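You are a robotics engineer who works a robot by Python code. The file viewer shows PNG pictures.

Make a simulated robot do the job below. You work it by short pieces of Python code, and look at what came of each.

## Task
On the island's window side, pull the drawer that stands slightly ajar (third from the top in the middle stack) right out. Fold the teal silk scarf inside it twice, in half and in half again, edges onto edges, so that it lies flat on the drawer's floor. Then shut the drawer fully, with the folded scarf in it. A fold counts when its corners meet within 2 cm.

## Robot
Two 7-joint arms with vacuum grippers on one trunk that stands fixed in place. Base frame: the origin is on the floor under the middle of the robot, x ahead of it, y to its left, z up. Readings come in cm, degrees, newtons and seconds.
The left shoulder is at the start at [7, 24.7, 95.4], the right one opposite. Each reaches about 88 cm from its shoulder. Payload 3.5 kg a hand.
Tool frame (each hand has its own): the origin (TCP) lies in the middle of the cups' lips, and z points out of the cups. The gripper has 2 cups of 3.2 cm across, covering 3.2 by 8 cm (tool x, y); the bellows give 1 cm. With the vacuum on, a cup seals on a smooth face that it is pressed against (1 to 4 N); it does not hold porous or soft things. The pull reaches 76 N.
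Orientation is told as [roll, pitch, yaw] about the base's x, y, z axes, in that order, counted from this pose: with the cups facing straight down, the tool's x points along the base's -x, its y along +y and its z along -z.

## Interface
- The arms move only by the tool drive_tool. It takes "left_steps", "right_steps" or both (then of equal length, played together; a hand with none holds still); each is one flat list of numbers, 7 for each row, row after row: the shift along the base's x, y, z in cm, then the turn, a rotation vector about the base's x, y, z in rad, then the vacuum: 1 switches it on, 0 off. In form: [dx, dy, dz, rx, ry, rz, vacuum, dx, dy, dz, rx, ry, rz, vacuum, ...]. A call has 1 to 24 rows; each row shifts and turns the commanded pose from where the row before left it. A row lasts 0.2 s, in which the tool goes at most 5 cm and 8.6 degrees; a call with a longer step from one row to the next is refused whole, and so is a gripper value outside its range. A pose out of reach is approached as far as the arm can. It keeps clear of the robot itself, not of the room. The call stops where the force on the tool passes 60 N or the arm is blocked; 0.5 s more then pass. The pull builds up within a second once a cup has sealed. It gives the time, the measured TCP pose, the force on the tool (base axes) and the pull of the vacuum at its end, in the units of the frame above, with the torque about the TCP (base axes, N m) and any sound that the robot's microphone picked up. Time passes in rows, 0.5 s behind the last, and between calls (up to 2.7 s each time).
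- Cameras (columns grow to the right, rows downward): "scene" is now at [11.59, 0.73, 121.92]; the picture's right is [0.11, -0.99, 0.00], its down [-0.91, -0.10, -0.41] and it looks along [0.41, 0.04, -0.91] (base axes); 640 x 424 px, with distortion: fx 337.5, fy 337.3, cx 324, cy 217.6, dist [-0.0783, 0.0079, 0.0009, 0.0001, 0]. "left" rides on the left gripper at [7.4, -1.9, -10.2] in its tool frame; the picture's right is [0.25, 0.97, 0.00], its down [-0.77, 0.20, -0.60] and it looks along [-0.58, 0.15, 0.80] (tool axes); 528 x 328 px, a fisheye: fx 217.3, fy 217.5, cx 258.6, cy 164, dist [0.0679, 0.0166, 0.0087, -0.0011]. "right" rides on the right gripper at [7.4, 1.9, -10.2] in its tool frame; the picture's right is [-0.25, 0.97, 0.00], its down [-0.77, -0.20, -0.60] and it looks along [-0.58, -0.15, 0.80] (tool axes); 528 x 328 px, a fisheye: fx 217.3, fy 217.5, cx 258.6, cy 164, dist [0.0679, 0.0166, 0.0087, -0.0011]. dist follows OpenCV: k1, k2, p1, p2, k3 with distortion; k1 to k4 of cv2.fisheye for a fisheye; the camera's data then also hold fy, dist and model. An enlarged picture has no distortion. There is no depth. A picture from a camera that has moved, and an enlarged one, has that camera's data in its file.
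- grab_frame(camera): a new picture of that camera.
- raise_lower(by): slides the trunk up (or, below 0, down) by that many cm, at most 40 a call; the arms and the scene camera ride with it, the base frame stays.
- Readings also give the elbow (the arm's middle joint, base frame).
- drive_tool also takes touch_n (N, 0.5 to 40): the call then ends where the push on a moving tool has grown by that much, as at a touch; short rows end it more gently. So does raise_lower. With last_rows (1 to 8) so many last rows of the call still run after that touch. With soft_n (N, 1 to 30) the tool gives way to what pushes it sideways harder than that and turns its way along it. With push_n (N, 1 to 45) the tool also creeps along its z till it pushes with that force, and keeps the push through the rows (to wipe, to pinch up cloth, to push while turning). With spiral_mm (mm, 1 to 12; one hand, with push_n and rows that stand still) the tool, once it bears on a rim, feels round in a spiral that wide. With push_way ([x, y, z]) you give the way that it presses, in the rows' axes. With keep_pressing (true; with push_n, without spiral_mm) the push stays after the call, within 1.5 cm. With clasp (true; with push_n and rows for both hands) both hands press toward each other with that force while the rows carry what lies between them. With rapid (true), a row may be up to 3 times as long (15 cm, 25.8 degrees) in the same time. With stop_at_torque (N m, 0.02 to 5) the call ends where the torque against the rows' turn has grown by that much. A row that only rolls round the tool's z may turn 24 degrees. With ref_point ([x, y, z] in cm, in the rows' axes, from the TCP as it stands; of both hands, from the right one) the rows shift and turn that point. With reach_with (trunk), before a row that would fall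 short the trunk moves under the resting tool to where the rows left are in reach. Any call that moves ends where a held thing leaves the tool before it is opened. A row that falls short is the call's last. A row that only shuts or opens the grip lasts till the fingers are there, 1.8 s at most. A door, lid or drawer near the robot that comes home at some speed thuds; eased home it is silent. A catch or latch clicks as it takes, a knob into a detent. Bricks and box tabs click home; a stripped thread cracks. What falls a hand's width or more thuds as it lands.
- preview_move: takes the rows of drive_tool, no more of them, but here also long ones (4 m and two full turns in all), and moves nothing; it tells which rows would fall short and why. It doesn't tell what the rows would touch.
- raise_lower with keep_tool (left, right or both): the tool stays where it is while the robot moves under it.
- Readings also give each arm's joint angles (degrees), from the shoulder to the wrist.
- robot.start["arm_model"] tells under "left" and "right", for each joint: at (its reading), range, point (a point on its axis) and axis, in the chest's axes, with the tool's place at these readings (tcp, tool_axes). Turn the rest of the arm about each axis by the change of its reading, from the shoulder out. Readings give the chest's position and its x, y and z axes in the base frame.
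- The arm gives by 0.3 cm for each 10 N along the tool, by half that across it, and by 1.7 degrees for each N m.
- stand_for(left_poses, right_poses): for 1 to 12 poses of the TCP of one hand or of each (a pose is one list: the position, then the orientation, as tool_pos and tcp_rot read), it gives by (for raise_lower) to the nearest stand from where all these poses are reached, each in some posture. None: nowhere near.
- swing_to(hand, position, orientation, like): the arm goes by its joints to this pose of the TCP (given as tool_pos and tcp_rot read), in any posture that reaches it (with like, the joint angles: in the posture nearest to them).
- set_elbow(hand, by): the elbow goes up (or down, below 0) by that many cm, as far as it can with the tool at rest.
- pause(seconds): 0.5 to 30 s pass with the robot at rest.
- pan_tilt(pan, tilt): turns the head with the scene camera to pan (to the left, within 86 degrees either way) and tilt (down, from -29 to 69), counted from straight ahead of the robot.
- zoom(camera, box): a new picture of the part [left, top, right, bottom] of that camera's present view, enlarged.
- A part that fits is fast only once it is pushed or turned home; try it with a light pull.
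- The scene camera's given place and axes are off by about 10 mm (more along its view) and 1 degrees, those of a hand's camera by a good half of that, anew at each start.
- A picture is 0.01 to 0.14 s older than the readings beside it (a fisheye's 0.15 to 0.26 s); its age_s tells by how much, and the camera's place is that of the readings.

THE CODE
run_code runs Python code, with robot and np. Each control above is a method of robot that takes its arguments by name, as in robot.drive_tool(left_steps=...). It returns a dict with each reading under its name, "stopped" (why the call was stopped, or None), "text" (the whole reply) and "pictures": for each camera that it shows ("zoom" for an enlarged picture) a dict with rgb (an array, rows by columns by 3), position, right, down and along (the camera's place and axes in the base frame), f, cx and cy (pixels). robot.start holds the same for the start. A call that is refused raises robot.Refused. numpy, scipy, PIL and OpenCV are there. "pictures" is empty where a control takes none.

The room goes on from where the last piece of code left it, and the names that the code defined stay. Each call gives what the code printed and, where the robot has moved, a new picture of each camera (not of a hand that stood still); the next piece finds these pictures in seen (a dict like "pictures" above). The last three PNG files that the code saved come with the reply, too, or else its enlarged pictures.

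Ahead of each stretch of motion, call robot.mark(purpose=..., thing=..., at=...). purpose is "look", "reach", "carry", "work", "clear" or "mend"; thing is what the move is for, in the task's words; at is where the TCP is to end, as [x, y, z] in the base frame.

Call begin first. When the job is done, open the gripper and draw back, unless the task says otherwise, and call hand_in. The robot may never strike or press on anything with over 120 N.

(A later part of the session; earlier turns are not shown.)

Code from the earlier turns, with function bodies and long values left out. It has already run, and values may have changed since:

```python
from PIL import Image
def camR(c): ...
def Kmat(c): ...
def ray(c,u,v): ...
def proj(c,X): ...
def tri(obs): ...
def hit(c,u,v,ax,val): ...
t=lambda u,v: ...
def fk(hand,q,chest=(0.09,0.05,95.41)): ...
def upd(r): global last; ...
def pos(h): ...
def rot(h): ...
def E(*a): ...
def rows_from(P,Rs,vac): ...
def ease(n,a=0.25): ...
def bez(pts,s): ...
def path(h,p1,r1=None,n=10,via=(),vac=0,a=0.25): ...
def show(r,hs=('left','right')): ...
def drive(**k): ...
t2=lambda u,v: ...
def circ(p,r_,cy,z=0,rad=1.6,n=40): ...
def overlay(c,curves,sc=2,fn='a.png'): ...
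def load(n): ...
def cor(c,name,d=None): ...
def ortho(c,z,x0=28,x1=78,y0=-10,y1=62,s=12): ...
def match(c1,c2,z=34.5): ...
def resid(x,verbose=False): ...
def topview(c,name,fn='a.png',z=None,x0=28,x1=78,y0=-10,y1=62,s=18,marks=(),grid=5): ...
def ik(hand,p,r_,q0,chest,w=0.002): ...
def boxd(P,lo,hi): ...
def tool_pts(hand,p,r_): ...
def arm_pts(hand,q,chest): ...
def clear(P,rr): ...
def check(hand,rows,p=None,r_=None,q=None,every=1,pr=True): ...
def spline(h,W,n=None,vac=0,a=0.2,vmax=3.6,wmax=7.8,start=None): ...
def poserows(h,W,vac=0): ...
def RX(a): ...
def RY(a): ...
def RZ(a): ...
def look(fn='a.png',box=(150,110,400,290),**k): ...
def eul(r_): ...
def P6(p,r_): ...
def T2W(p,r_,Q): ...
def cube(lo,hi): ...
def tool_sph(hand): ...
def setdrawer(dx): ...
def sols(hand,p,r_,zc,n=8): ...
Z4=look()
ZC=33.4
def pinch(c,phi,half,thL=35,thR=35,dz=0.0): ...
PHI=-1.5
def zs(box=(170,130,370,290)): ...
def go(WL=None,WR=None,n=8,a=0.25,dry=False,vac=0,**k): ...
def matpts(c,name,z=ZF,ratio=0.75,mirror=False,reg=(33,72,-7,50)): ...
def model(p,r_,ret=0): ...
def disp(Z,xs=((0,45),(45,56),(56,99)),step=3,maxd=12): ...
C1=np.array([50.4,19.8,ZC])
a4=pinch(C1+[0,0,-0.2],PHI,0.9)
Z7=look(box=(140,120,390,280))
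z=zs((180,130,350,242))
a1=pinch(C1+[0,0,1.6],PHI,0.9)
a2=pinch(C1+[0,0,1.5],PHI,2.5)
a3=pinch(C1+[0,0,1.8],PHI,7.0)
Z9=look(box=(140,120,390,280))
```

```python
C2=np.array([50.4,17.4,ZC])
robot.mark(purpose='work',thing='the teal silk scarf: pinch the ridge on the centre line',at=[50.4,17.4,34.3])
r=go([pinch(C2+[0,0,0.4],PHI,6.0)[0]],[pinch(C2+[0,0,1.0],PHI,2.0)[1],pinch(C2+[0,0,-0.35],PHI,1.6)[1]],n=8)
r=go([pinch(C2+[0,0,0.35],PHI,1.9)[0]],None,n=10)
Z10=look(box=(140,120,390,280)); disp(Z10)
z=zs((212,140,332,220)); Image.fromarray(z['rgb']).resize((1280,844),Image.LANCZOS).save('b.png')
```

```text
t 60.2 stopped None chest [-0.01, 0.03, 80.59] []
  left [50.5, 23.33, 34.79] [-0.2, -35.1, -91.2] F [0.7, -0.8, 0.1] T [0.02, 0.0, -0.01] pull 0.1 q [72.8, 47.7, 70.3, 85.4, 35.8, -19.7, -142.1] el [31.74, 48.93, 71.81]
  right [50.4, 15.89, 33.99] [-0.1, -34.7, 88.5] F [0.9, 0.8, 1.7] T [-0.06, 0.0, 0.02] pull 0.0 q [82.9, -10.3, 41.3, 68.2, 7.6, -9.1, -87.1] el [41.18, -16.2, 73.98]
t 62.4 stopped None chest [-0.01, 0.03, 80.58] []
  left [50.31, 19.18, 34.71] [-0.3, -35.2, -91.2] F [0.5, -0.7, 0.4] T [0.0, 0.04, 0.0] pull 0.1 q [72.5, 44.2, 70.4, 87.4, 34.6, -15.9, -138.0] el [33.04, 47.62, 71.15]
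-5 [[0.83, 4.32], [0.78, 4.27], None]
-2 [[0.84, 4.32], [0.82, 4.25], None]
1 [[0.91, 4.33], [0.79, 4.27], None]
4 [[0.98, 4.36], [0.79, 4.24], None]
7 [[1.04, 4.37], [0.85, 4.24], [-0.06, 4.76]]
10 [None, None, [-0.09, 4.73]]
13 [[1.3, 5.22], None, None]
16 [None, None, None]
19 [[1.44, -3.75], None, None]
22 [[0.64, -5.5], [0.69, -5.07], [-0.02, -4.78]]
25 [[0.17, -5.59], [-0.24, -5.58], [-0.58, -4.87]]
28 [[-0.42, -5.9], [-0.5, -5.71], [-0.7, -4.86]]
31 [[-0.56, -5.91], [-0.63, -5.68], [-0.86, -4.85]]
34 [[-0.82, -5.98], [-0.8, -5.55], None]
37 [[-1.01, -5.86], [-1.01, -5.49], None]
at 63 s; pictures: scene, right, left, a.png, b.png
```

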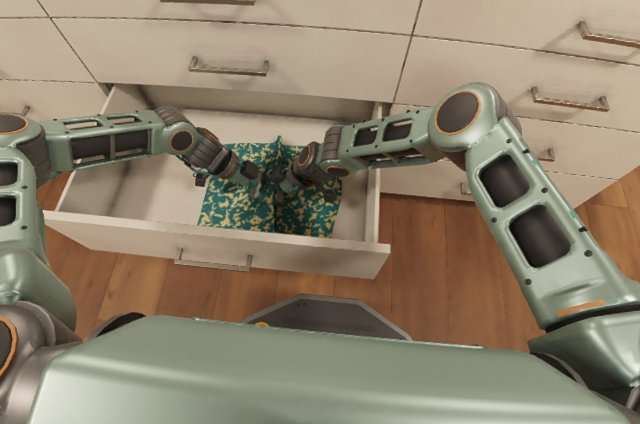

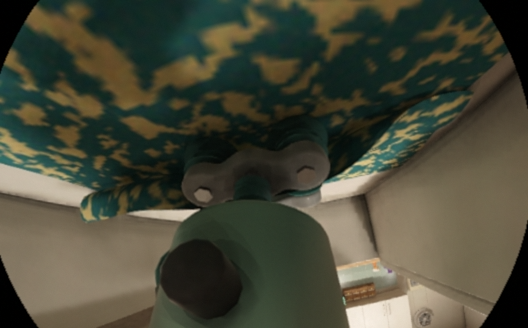

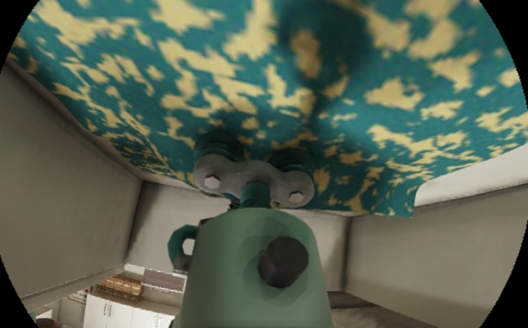

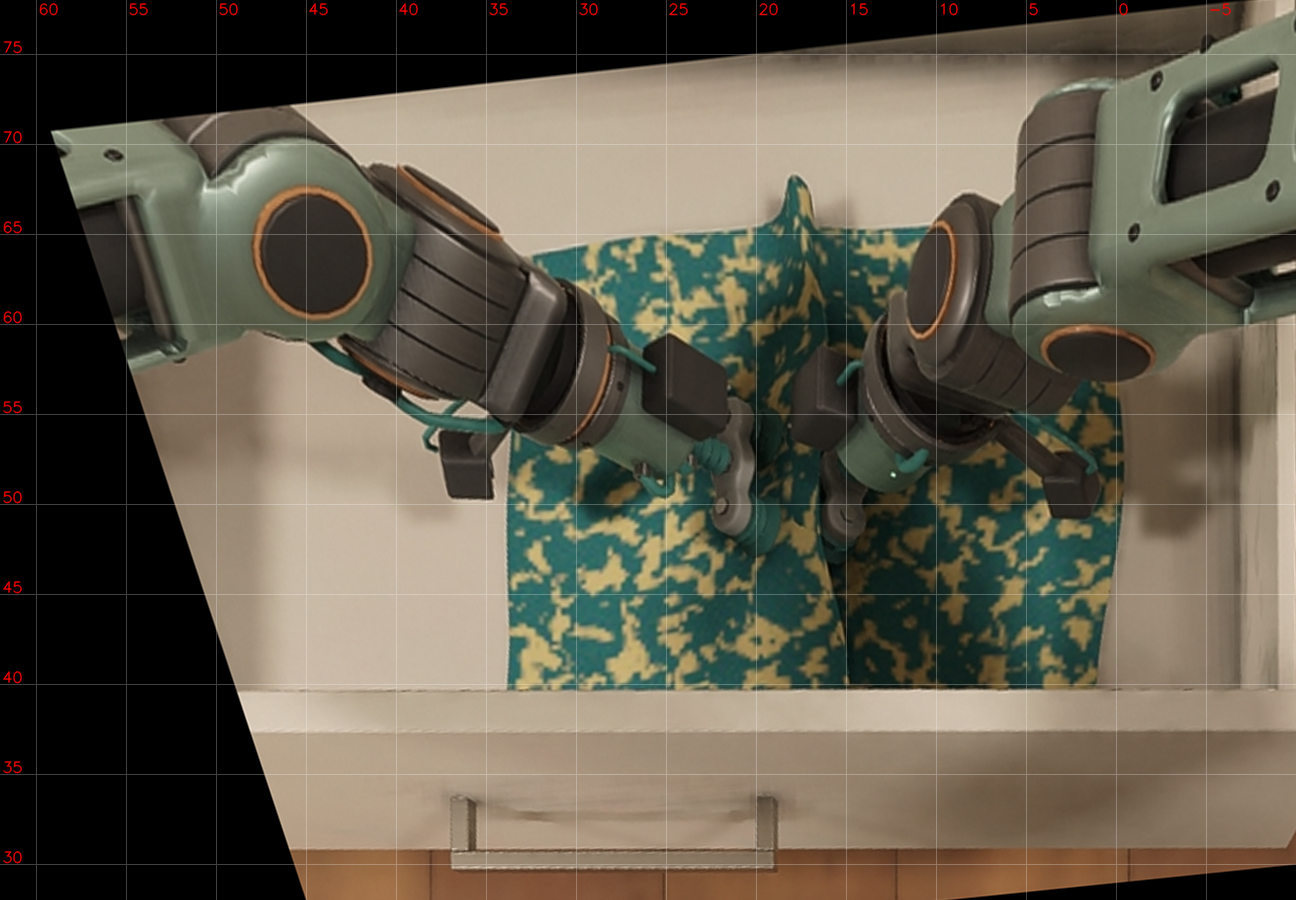

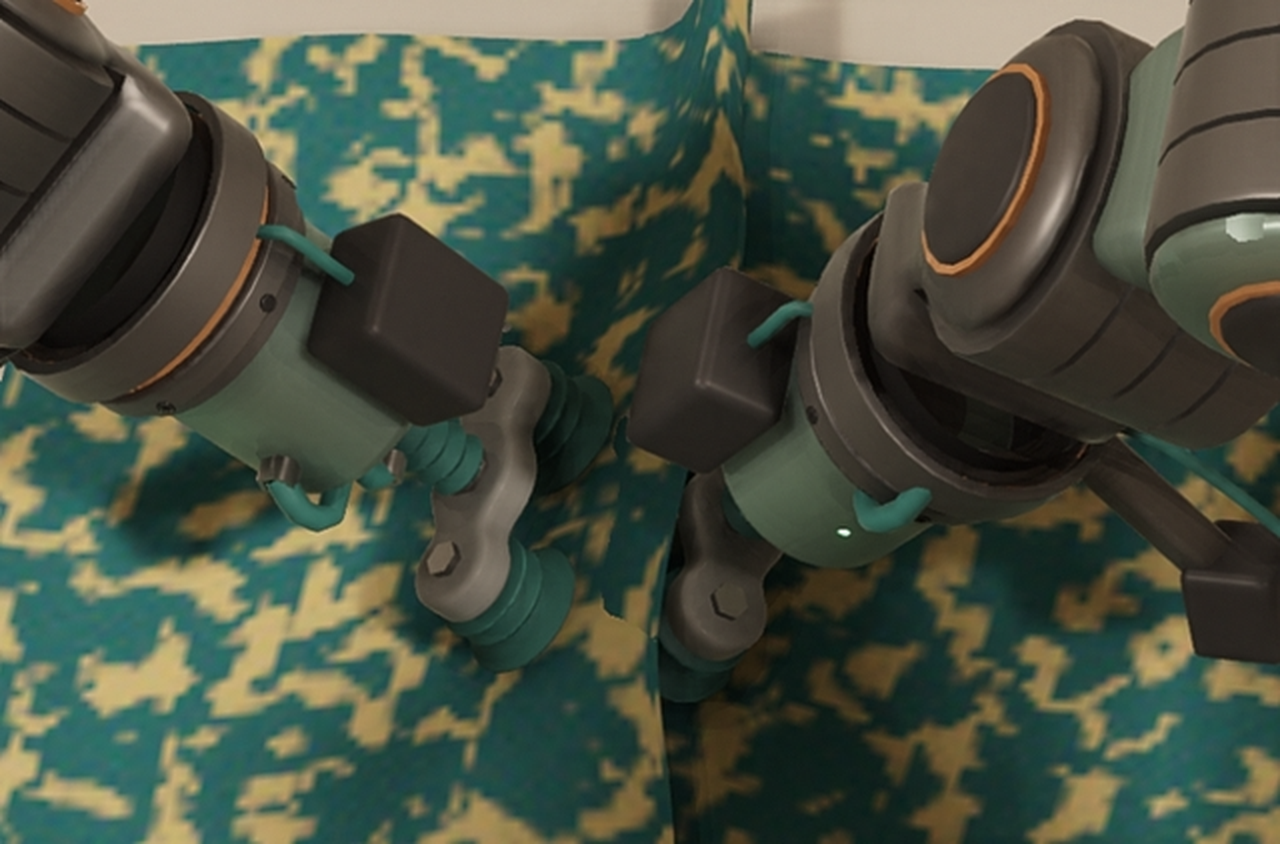

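```python
C2=np.array([50.4,16.9,ZC])
r=go(*pinch(C2+[0,0,0.0],PHI,0.9),n=5)
robot.mark(purpose='work',thing='the teal silk scarf: lift the pinched centre line',at=[50.4,16.9,41.3])
r=go(*pinch(C2+[0,0,7],PHI,0.9),n=10)
Z11=look(box=(140,120,390,280))
z=zs((190,120,360,232)); Image.fromarray(z['rgb']).resize((1280,844),Image.LANCZOS).save('b.png')
```

```text
t 63.9 stopped None chest [-0.01, 0.03, 80.58] []
  left [50.42, 17.99, 34.3] [-0.3, -35.2, -91.2] F [0.0, 3.9, 0.7] T [-0.03, -0.04, -0.02] pull 0.1 q [72.1, 42.6, 70.3, 87.3, 34.0, -14.9, -137.0] el [33.6, 46.69, 70.7]
  right [50.32, 15.8, 34.27] [-0.2, -34.6, 88.3] F [0.9, -4.3, -1.9] T [0.04, 0.02, -0.02] pull 0.1 q [83.4, -10.1, 41.4, 68.8, 7.8, -8.9, -86.8] el [41.27, -16.3, 74.27]
t 66.5 stopped None chest [-0.01, 0.03, 80.62] []
  left [50.26, 17.94, 41.28] [-0.3, -35.2, -91.2] F [1.4, 3.1, 1.5] T [-0.02, 0.01, -0.02] pull 0.0 q [78.8, 47.1, 73.2, 96.4, 40.2, -14.2, -132.1] el [32.81, 48.84, 74.39]
  right [50.21, 15.77, 41.32] [0.0, -34.8, 88.4] F [0.6, -2.1, -1.5] T [0.01, 0.02, 0.03] pull 0.0 q [93.1, -7.9, 44.6, 78.7, 10.1, -8.2, -82.3] el [42.57, -17.69, 80.12]
at 67 s; pictures: scene, right, left, a.png, b.png
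```

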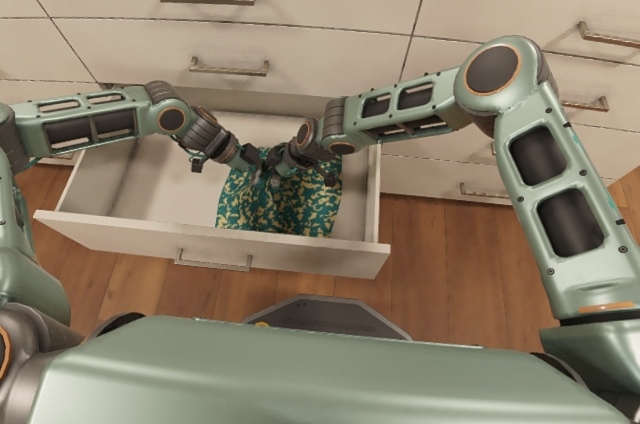

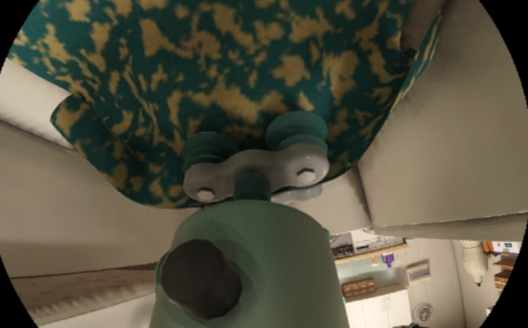

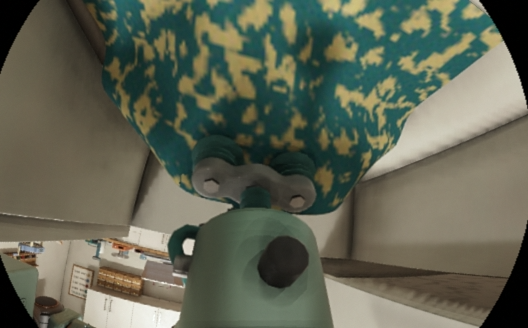

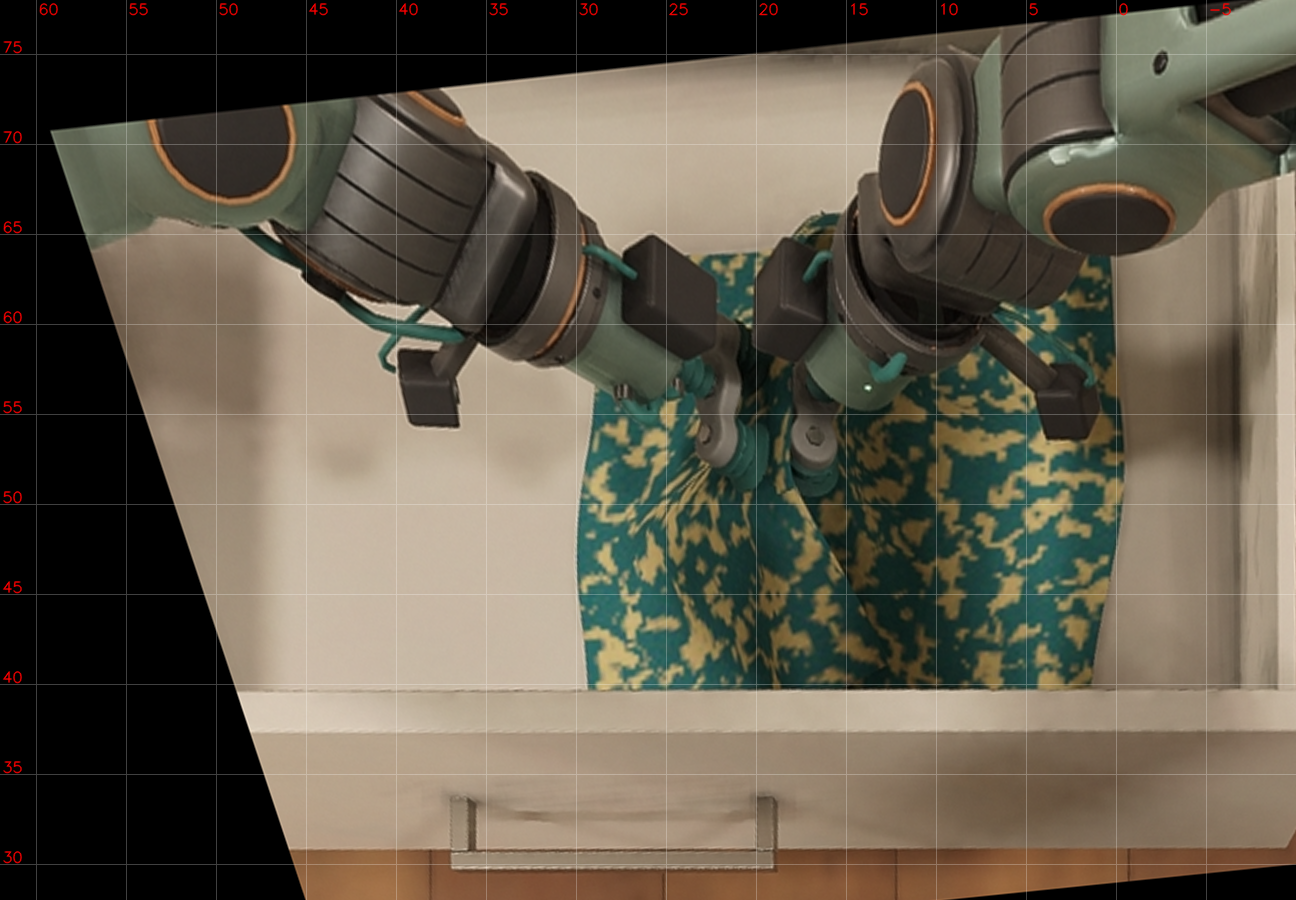

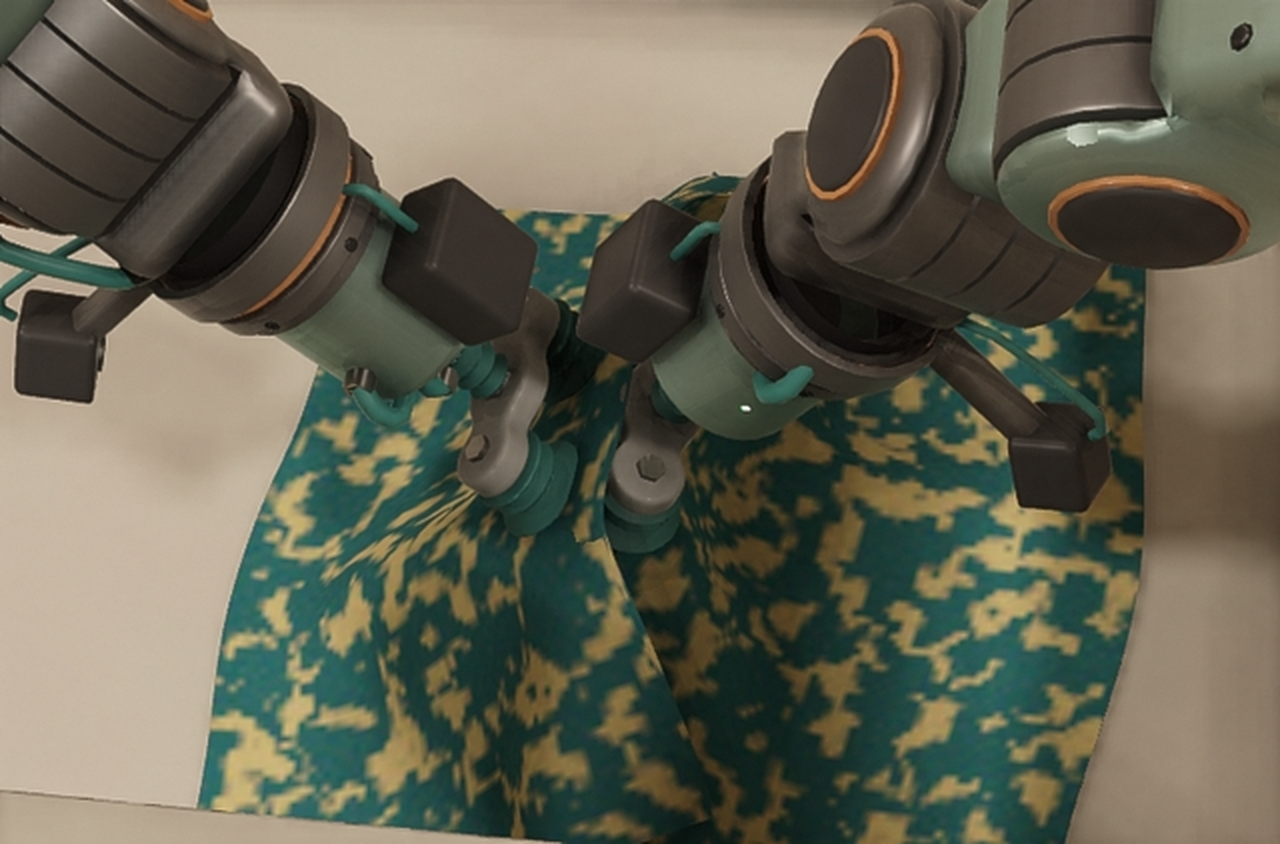

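```python
robot.mark(purpose='mend',thing='the teal silk scarf: set it down to spread it flat again',at=[50.4,16.9,36])
a1=pinch(C2+[0,0,2.2],PHI,0.9); a2=pinch(C2+[0,0,2.2],PHI,2.5); a3=pinch(C2+[0,0,2.2],PHI,7.5)
r=go([a1[0],a2[0],a3[0]],[a1[1],a2[1],pinch(C2+[0,0,2.2],PHI,6.5)[1]],n=14)
Z12=look(box=(140,120,390,280))
z=zs((190,120,360,232)); Image.fromarray(z['rgb']).resize((1280,844),Image.LANCZOS).save('b.png')
```

```text
t 70.0 stopped None chest [0.03, 0.06, 80.68] []
  left [50.38, 24.36, 36.55] [-0.3, -35.1, -91.2] F [0.3, 0.5, 0.0] T [0.02, -0.04, 0.01] pull 0.1 q [75.4, 49.8, 69.2, 87.8, 36.6, -20.4, -141.5] el [30.93, 50.47, 73.46]
  right [50.24, 10.26, 36.67] [-0.1, -34.8, 88.4] F [0.3, 0.0, -0.4] T [0.02, 0.0, 0.01] pull 0.1 q [88.7, -2.4, 40.1, 80.2, 5.5, -6.4, -88.4] el [42.51, -21.69, 77.55]
at 70 s; pictures: scene, right, left, a.png, b.png
```

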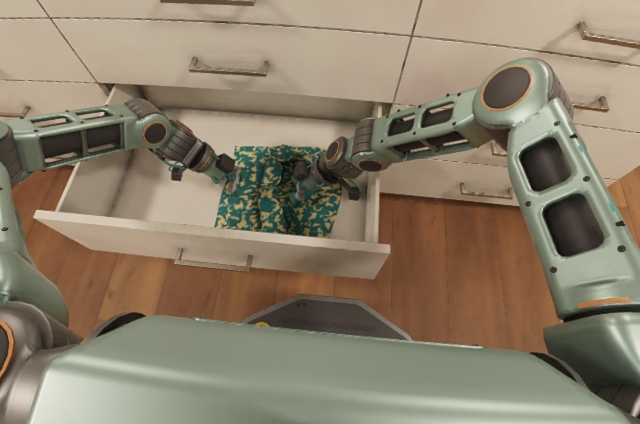

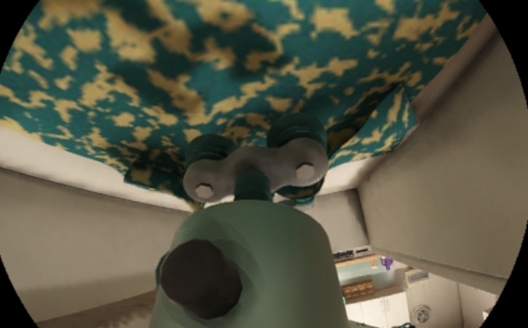

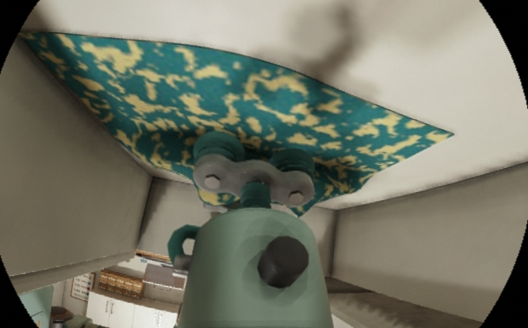

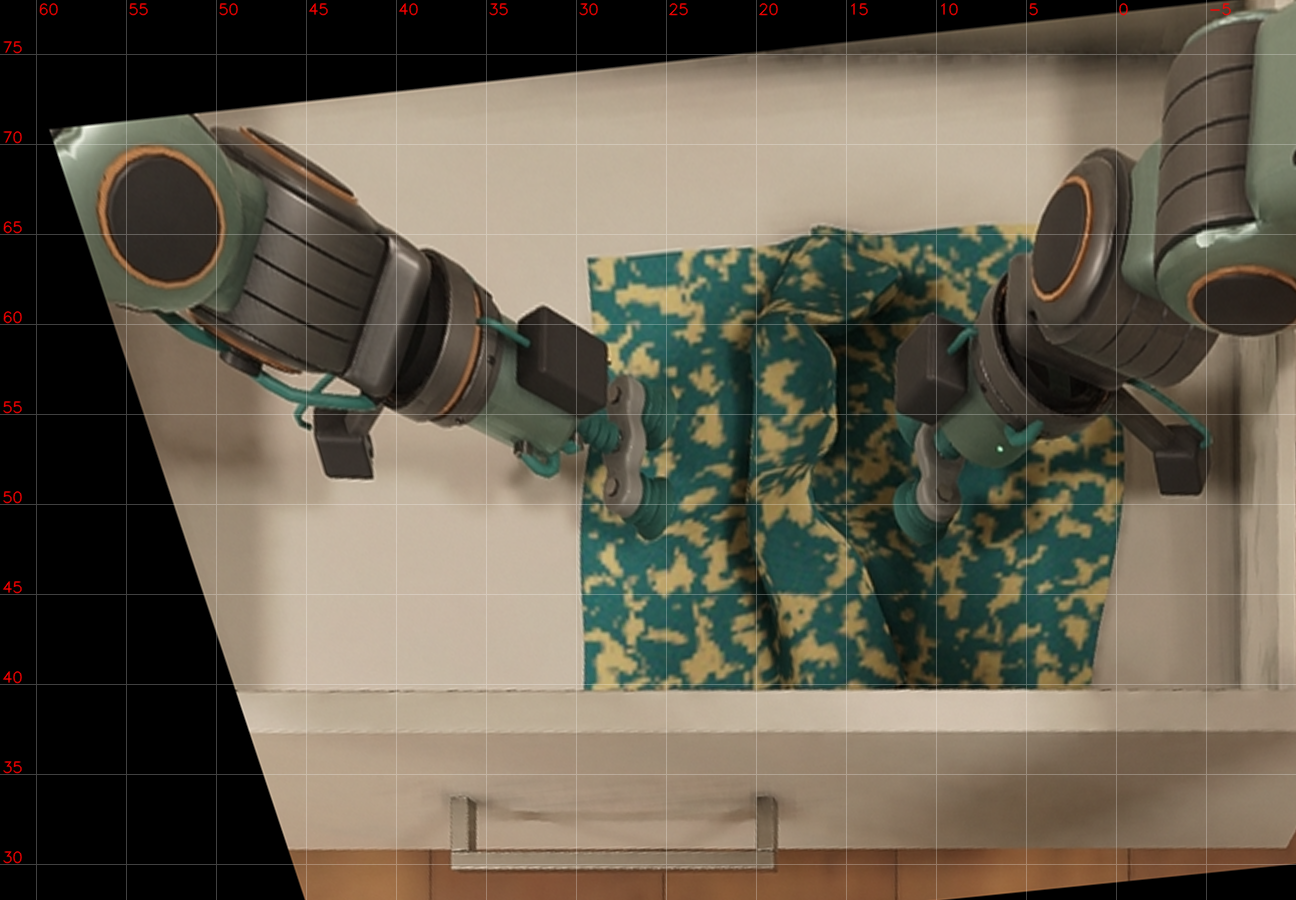

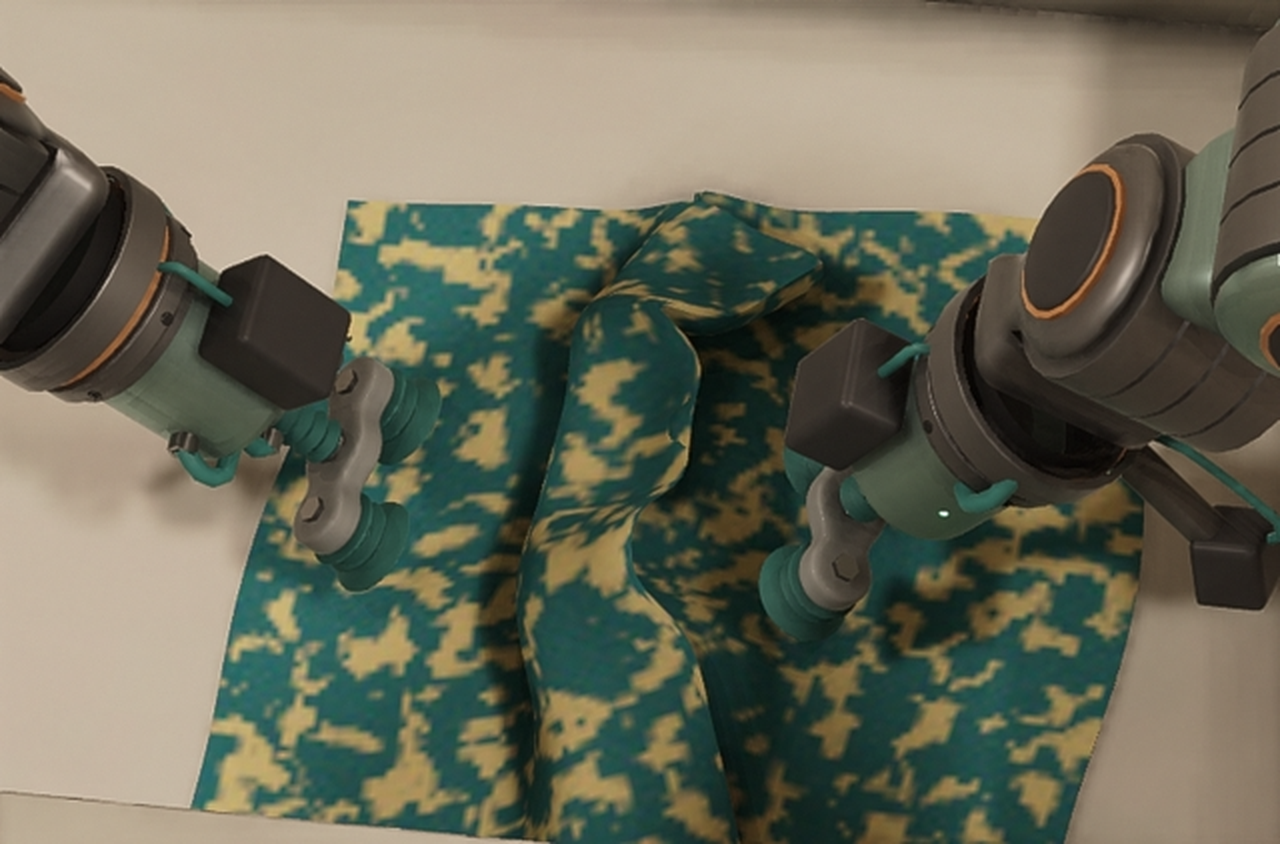

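```python
def hl(x,y,dz,phi=PHI,th=35): return (np.array([x,y,ZC+1.6*np.sin(np.radians(th))+dz]),RZ(phi)*RX(-th)*RZ(-90))
def hr(x,y,dz,phi=PHI,th=35): return (np.array([x,y,ZC+1.6*np.sin(np.radians(th))+dz]),RZ(phi)*RX(th)*RZ(90))
robot.mark(purpose='mend',thing='the teal silk scarf: spread it flat',at=[51,37.5,33.9])
r=go([hl(50.3,24.6,-0.45)],[hr(50.3,10.0,-0.45)],n=5)
r=go([hl(51.0,37.6,-0.45)],[hr(50.0,8.4,-0.45)],n=18)
Z13=look(box=(130,120,390,280)); disp(Z13)
```

```text
t 71.5 stopped None chest [-0.1, 0.12, 80.41] []
  left [50.26, 24.75, 33.96] [-0.1, -35.2, -91.1] F [-0.6, -0.1, 3.0] T [0.04, -0.02, 0.02] pull 0.0 q [72.7, 48.4, 68.9, 84.6, 34.7, -20.8, -143.2] el [31.47, 49.64, 71.76]
  right [50.31, 9.87, 34.06] [-0.1, -34.8, 88.5] F [1.1, -0.5, 4.3] T [-0.04, 0.04, 0.01] pull 0.1 q [85.7, -3.1, 38.7, 76.9, 4.1, -6.8, -89.6] el [42.16, -20.91, 75.37]
t 75.3 stopped None chest [-0.09, 0.11, 80.45] []
  left [50.98, 37.52, 34.06] [0.0, -35.3, -91.2] F [0.7, -1.5, 3.5] T [0.02, -0.03, -0.04] pull 0.1 q [75.4, 53.2, 62.8, 70.2, 36.7, -36.9, -155.7] el [29.45, 51.64, 72.92]
  right [49.95, 8.25, 34.01] [-0.2, -34.7, 88.5] F [0.7, 0.8, 2.2] T [0.0, 0.02, 0.0] pull 0.1 q [86.5, -1.1, 37.8, 79.5, 3.0, -6.0, -90.4] el [42.62, -22.18, 75.78]
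-5 [[0.67, 3.28], [0.65, 3.16], None]
-2 [[0.71, 3.27], [0.7, 3.14], [0.46, 3.44]]
1 [[0.78, 3.28], [0.76, 3.11], [0.37, 3.39]]
4 [[0.87, 3.31], [0.79, 3.07], [0.26, 3.37]]
7 [[0.97, 3.28], [0.95, 3.01], [0.1, 3.31]]
10 [[1.05, 3.24], [0.81, 3.02], [0.03, 3.2]]
13 [[1.29, 3.38], [1.13, 3.05], [0.05, 3.16]]
16 [[1.57, 3.24], [1.06, 2.94], [0.15, 3.12]]
19 [[1.04, 2.69], [0.11, 2.89], [-0.15, 3.02]]
22 [[0.63, 2.37], [0.1, 2.89], [-0.34, 2.9]]
25 [[0.39, 2.27], [0.07, 2.86], [-0.47, 2.79]]
28 [[0.15, 2.23], [-0.2, 2.82], [-0.5, 2.71]]
31 [[-0.01, 2.25], [-0.12, 2.91], [-0.39, 2.73]]
34 [[-0.31, 2.25], [-0.23, 2.91], [-0.29, 2.79]]
37 [[-0.43, 2.38], [-0.4, 2.83], [-0.19, 2.72]]
at 76 s; pictures: scene, right, left, a.png
```

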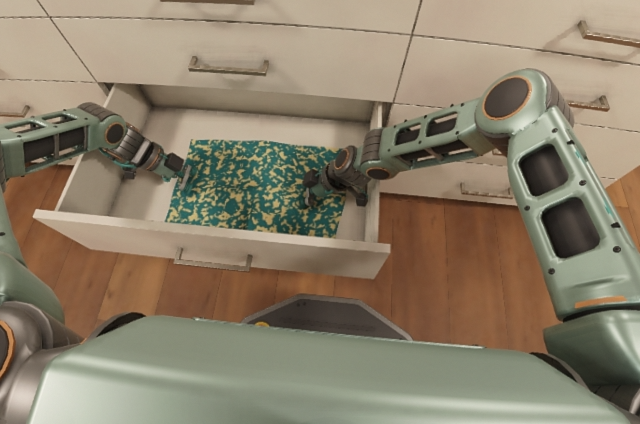

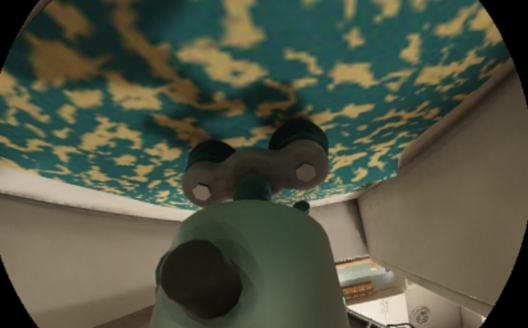

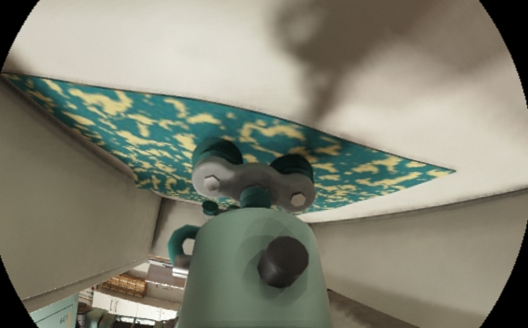

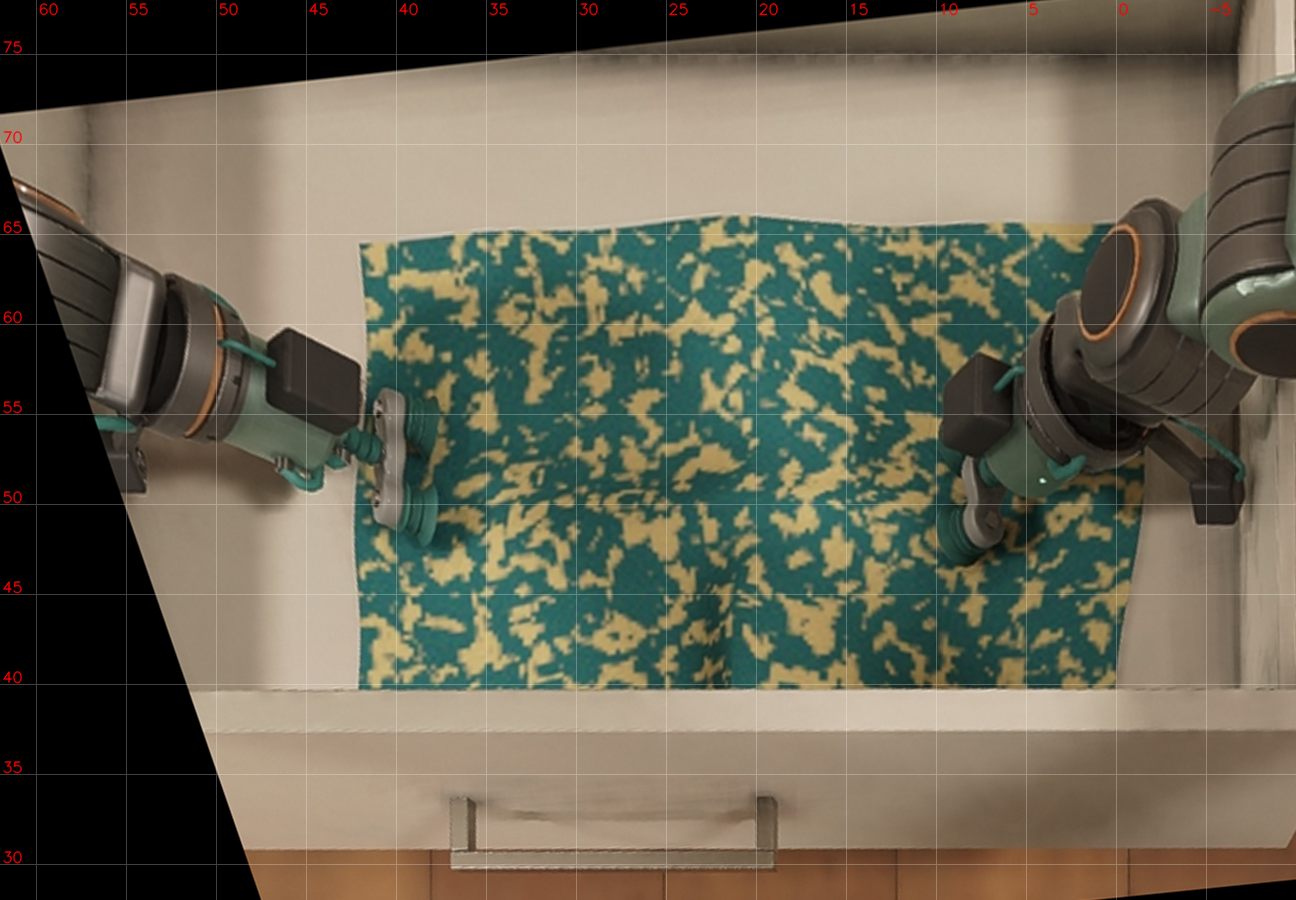

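```python
C3=np.array([50.5,20.45,ZC])
robot.mark(purpose='reach',thing='the teal silk scarf: close either side of its centre line',at=[50.5,20.45,35.3])
a2=pinch(C3+[0,0,1.2],PHI,3.1)
r=go([hl(51,36.3,1.6),hl(50.7,29,2.2),a2[0]],[hr(50,9.0,1.4),hr(50.2,13,1.9),a2[1]],n=11)
Z14=look(box=(130,120,390,280)); disp(Z14)
```

```text
t 78.0 stopped None chest [-0.06, 0.13, 80.45] []
  left [50.33, 23.58, 35.51] [-0.3, -35.2, -91.2] F [-0.1, -0.5, -1.0] T [0.03, 0.0, -0.04] pull 0.0 q [74.1, 48.6, 69.9, 87.1, 36.2, -19.5, -141.4] el [31.54, 49.44, 72.48]
  right [50.23, 17.17, 35.58] [0.1, -34.6, 88.5] F [0.4, 0.5, 0.5] T [0.02, 0.01, -0.02] pull 0.0 q [84.6, -11.7, 42.3, 68.3, 8.9, -9.5, -85.4] el [41.12, -15.4, 74.8]
-5 [[0.66, 3.26], [0.62, 3.17], [0.51, 3.29]]
-2 [[0.7, 3.25], [0.67, 3.15], None]
1 [[0.77, 3.28], [0.75, 3.12], None]
4 [[0.85, 3.3], [0.82, 3.02], None]
7 [[0.91, 3.31], [0.95, 3.03], None]
10 [[1.03, 3.28], [1.12, 3.07], None]
13 [[1.16, 3.36], [1.09, 3.1], [-0.09, 3.21]]
16 [[1.57, 3.26], [1.12, 2.96], [0.19, 3.16]]
19 [[1.05, 2.66], [1.06, 3.07], [-0.16, 3.02]]
22 [[0.63, 2.36], [0.53, 2.65], [-0.37, 2.88]]
25 [[0.36, 2.26], [0.25, 2.93], [-0.5, 2.76]]
28 [[0.14, 2.19], [0.03, 2.83], [-0.49, 2.71]]
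31 [[-0.05, 2.29], [-0.07, 2.87], [-0.42, 2.66]]
34 [[-0.28, 2.28], [-0.23, 2.99], None]
37 [[-0.43, 2.35], [-0.37, 2.91], None]
at 78 s; pictures: scene, right, left, a.png
```

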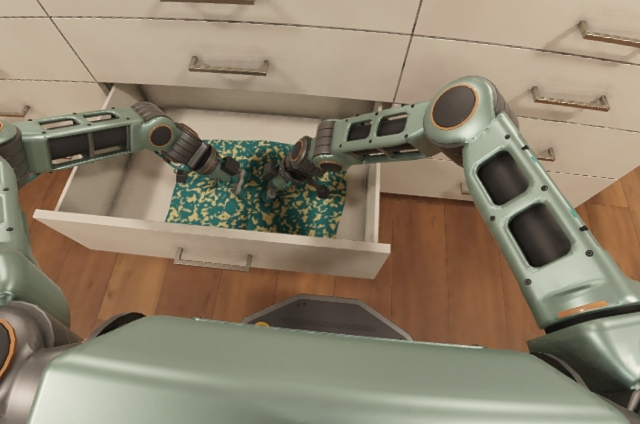

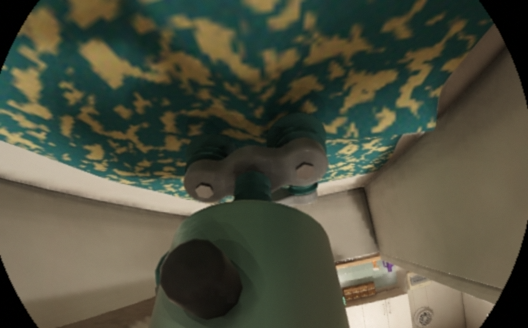

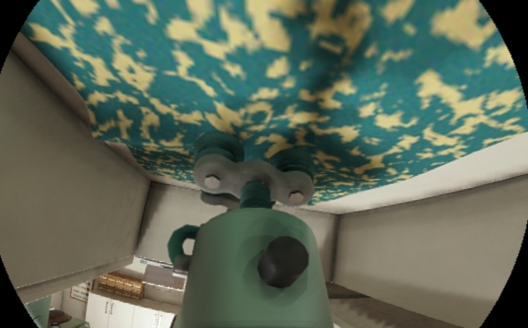

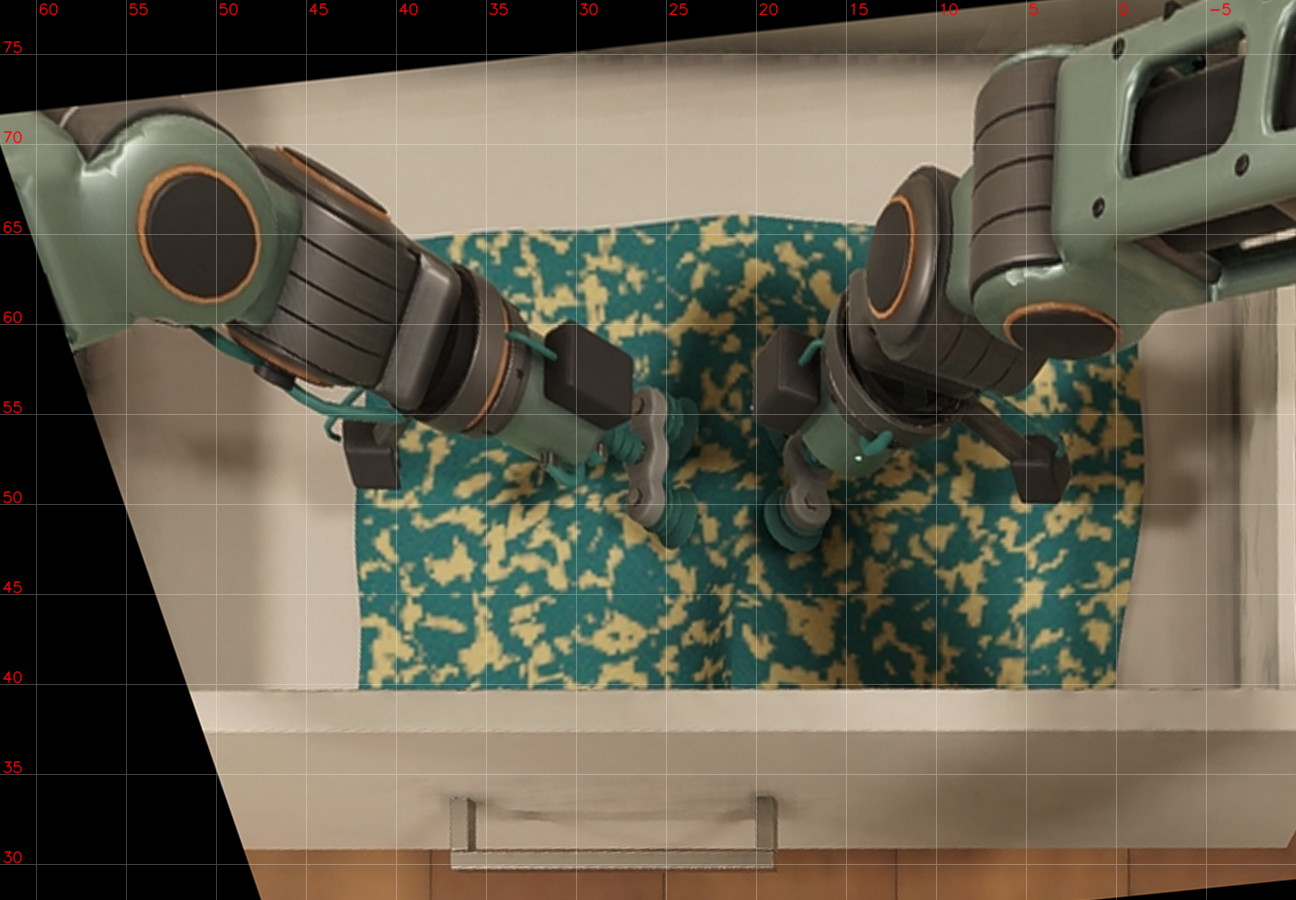

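```python
C3=np.array([50.6,20.55,ZC])
robot.mark(purpose='work',thing='the teal silk scarf: raise a ridge on the centre line',at=[50.6,20.55,33.9])
r=go(*pinch(C3+[0,0,-0.5],PHI,3.1),n=4)
r=go(*pinch(C3+[0,0,-0.5],PHI,1.2),n=8)
Z15=look(box=(130,120,390,280)); disp(Z15)
```

```text
t 79.3 stopped None chest [-0.09, 0.12, 80.46] []
  left [50.63, 23.7, 33.94] [-0.2, -35.3, -91.3] F [0.6, -0.1, 2.5] T [0.02, -0.01, -0.01] pull 0.0 q [72.7, 47.2, 69.0, 84.2, 34.6, -20.3, -142.4] el [32.18, 48.99, 71.78]
  right [50.47, 17.49, 33.94] [0.0, -34.6, 88.4] F [0.0, 0.5, 3.3] T [-0.02, 0.02, 0.0] pull 0.1 q [82.2, -12.7, 41.3, 65.0, 8.1, -10.3, -86.0] el [40.92, -14.76, 73.8]
t 81.4 stopped None chest [-0.07, 0.13, 80.45] []
  left [50.54, 21.78, 33.87] [-0.3, -35.2, -91.2] F [-0.2, 2.5, 1.1] T [0.0, -0.01, 0.01] pull 0.0 q [72.5, 45.6, 69.1, 85.1, 33.9, -18.6, -140.6] el [32.35, 48.04, 71.25]
  right [50.48, 19.3, 33.79] [0.0, -34.6, 88.5] F [-0.1, -1.9, 0.8] T [0.0, -0.02, 0.02] pull 0.1 q [81.1, -15.4, 41.2, 61.1, 8.8, -11.7, -85.2] el [40.09, -13.12, 72.76]
-5 [[0.69, 4.41], [0.36, 4.33], None]
-2 [[0.69, 4.42], [0.52, 4.38], None]
1 [[0.68, 4.46], [0.63, 4.45], None]
4 [[0.68, 4.49], [0.63, 4.45], None]
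7 [[0.69, 4.53], [0.65, 4.46], None]
10 [[0.74, 4.52], [0.73, 4.46], None]
13 [[0.8, 4.59], [0.83, 4.44], [0.39, 3.62]]
16 [None, [1.69, 3.91], [0.85, 3.48]]
19 [None, None, [0.89, 3.28]]
22 [[0.16, 0.55], [-0.03, 0.88], [-0.02, 2.34]]
25 [[-0.18, 0.61], [-0.3, 1.05], [-0.29, 2.3]]
28 [[-0.38, 0.49], [-0.5, 0.84], [-0.53, 2.3]]
31 [[-0.59, 0.62], [-0.63, 1.21], [-0.63, 2.33]]
34 [[-0.81, 0.61], [-0.74, 1.18], None]
37 [[-1.03, 0.72], [-1.02, 1.31], None]
at 81 s; pictures: scene, right, left, a.png
```

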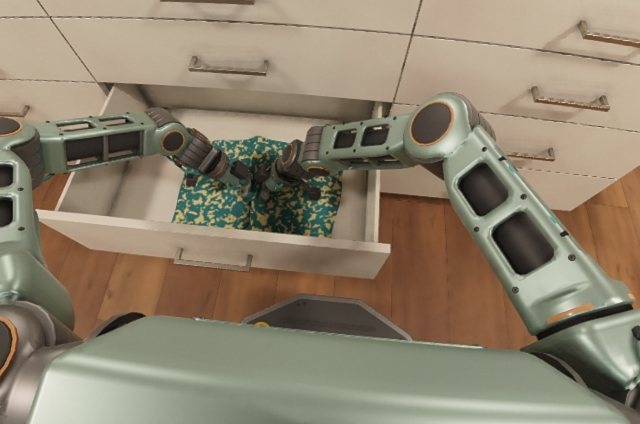

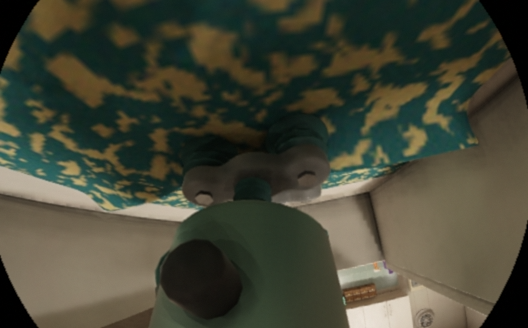

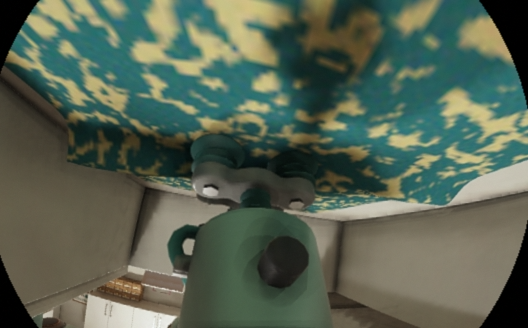

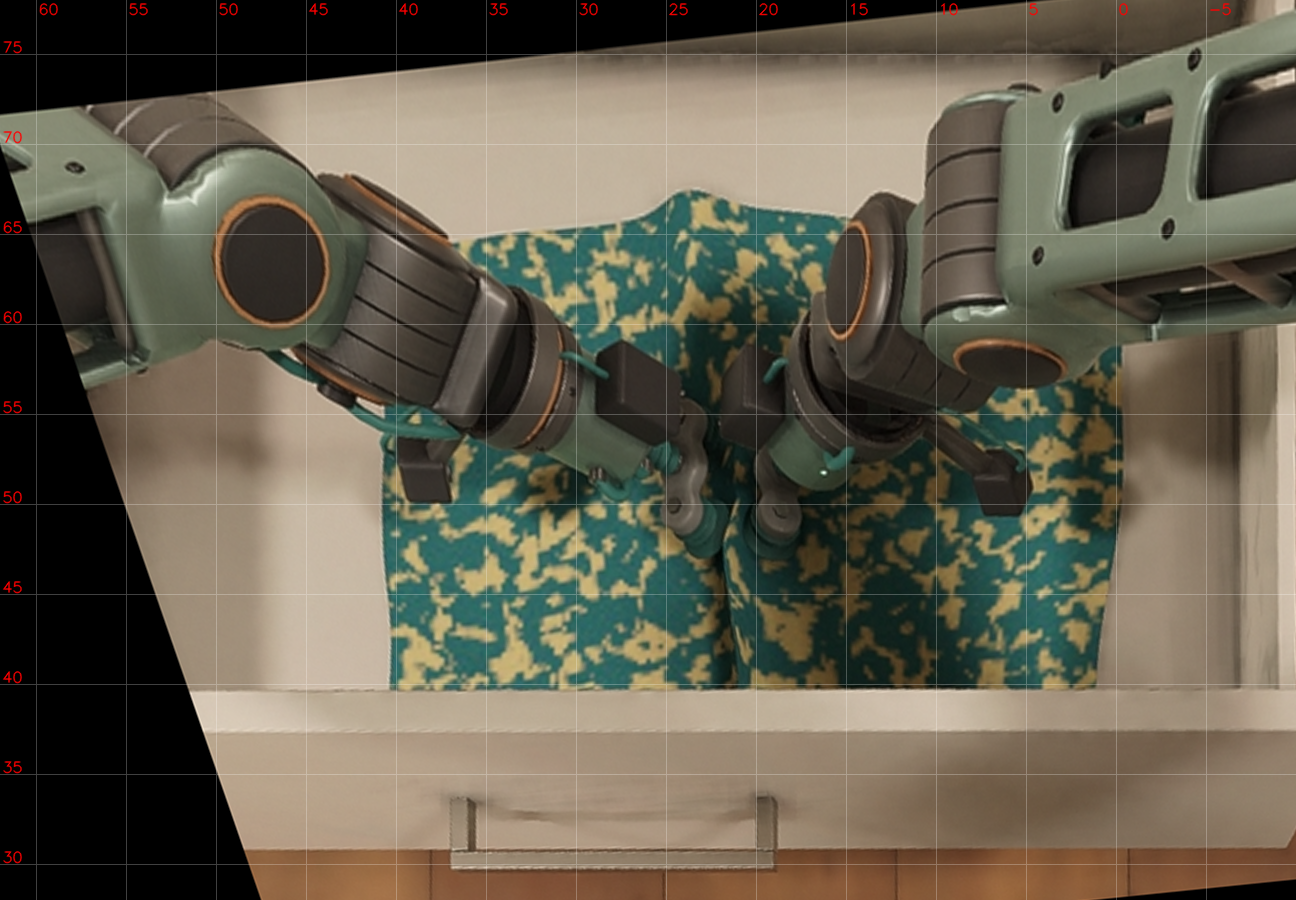

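```python
z=zs((205,125,335,240)); Image.fromarray(z['rgb']).resize((1280,844),Image.LANCZOS).save('a.png')
z=zs((212,150,312,216)); Image.fromarray(z['rgb']).resize((1280,844),Image.LANCZOS).save('b.png')
topview(Z4,'scene','c.png',x0=36,x1=68,y0=2,y1=34,s=32,grid=2)
```

```text
at 81 s; pictures: a.png, b.png, c.png
```

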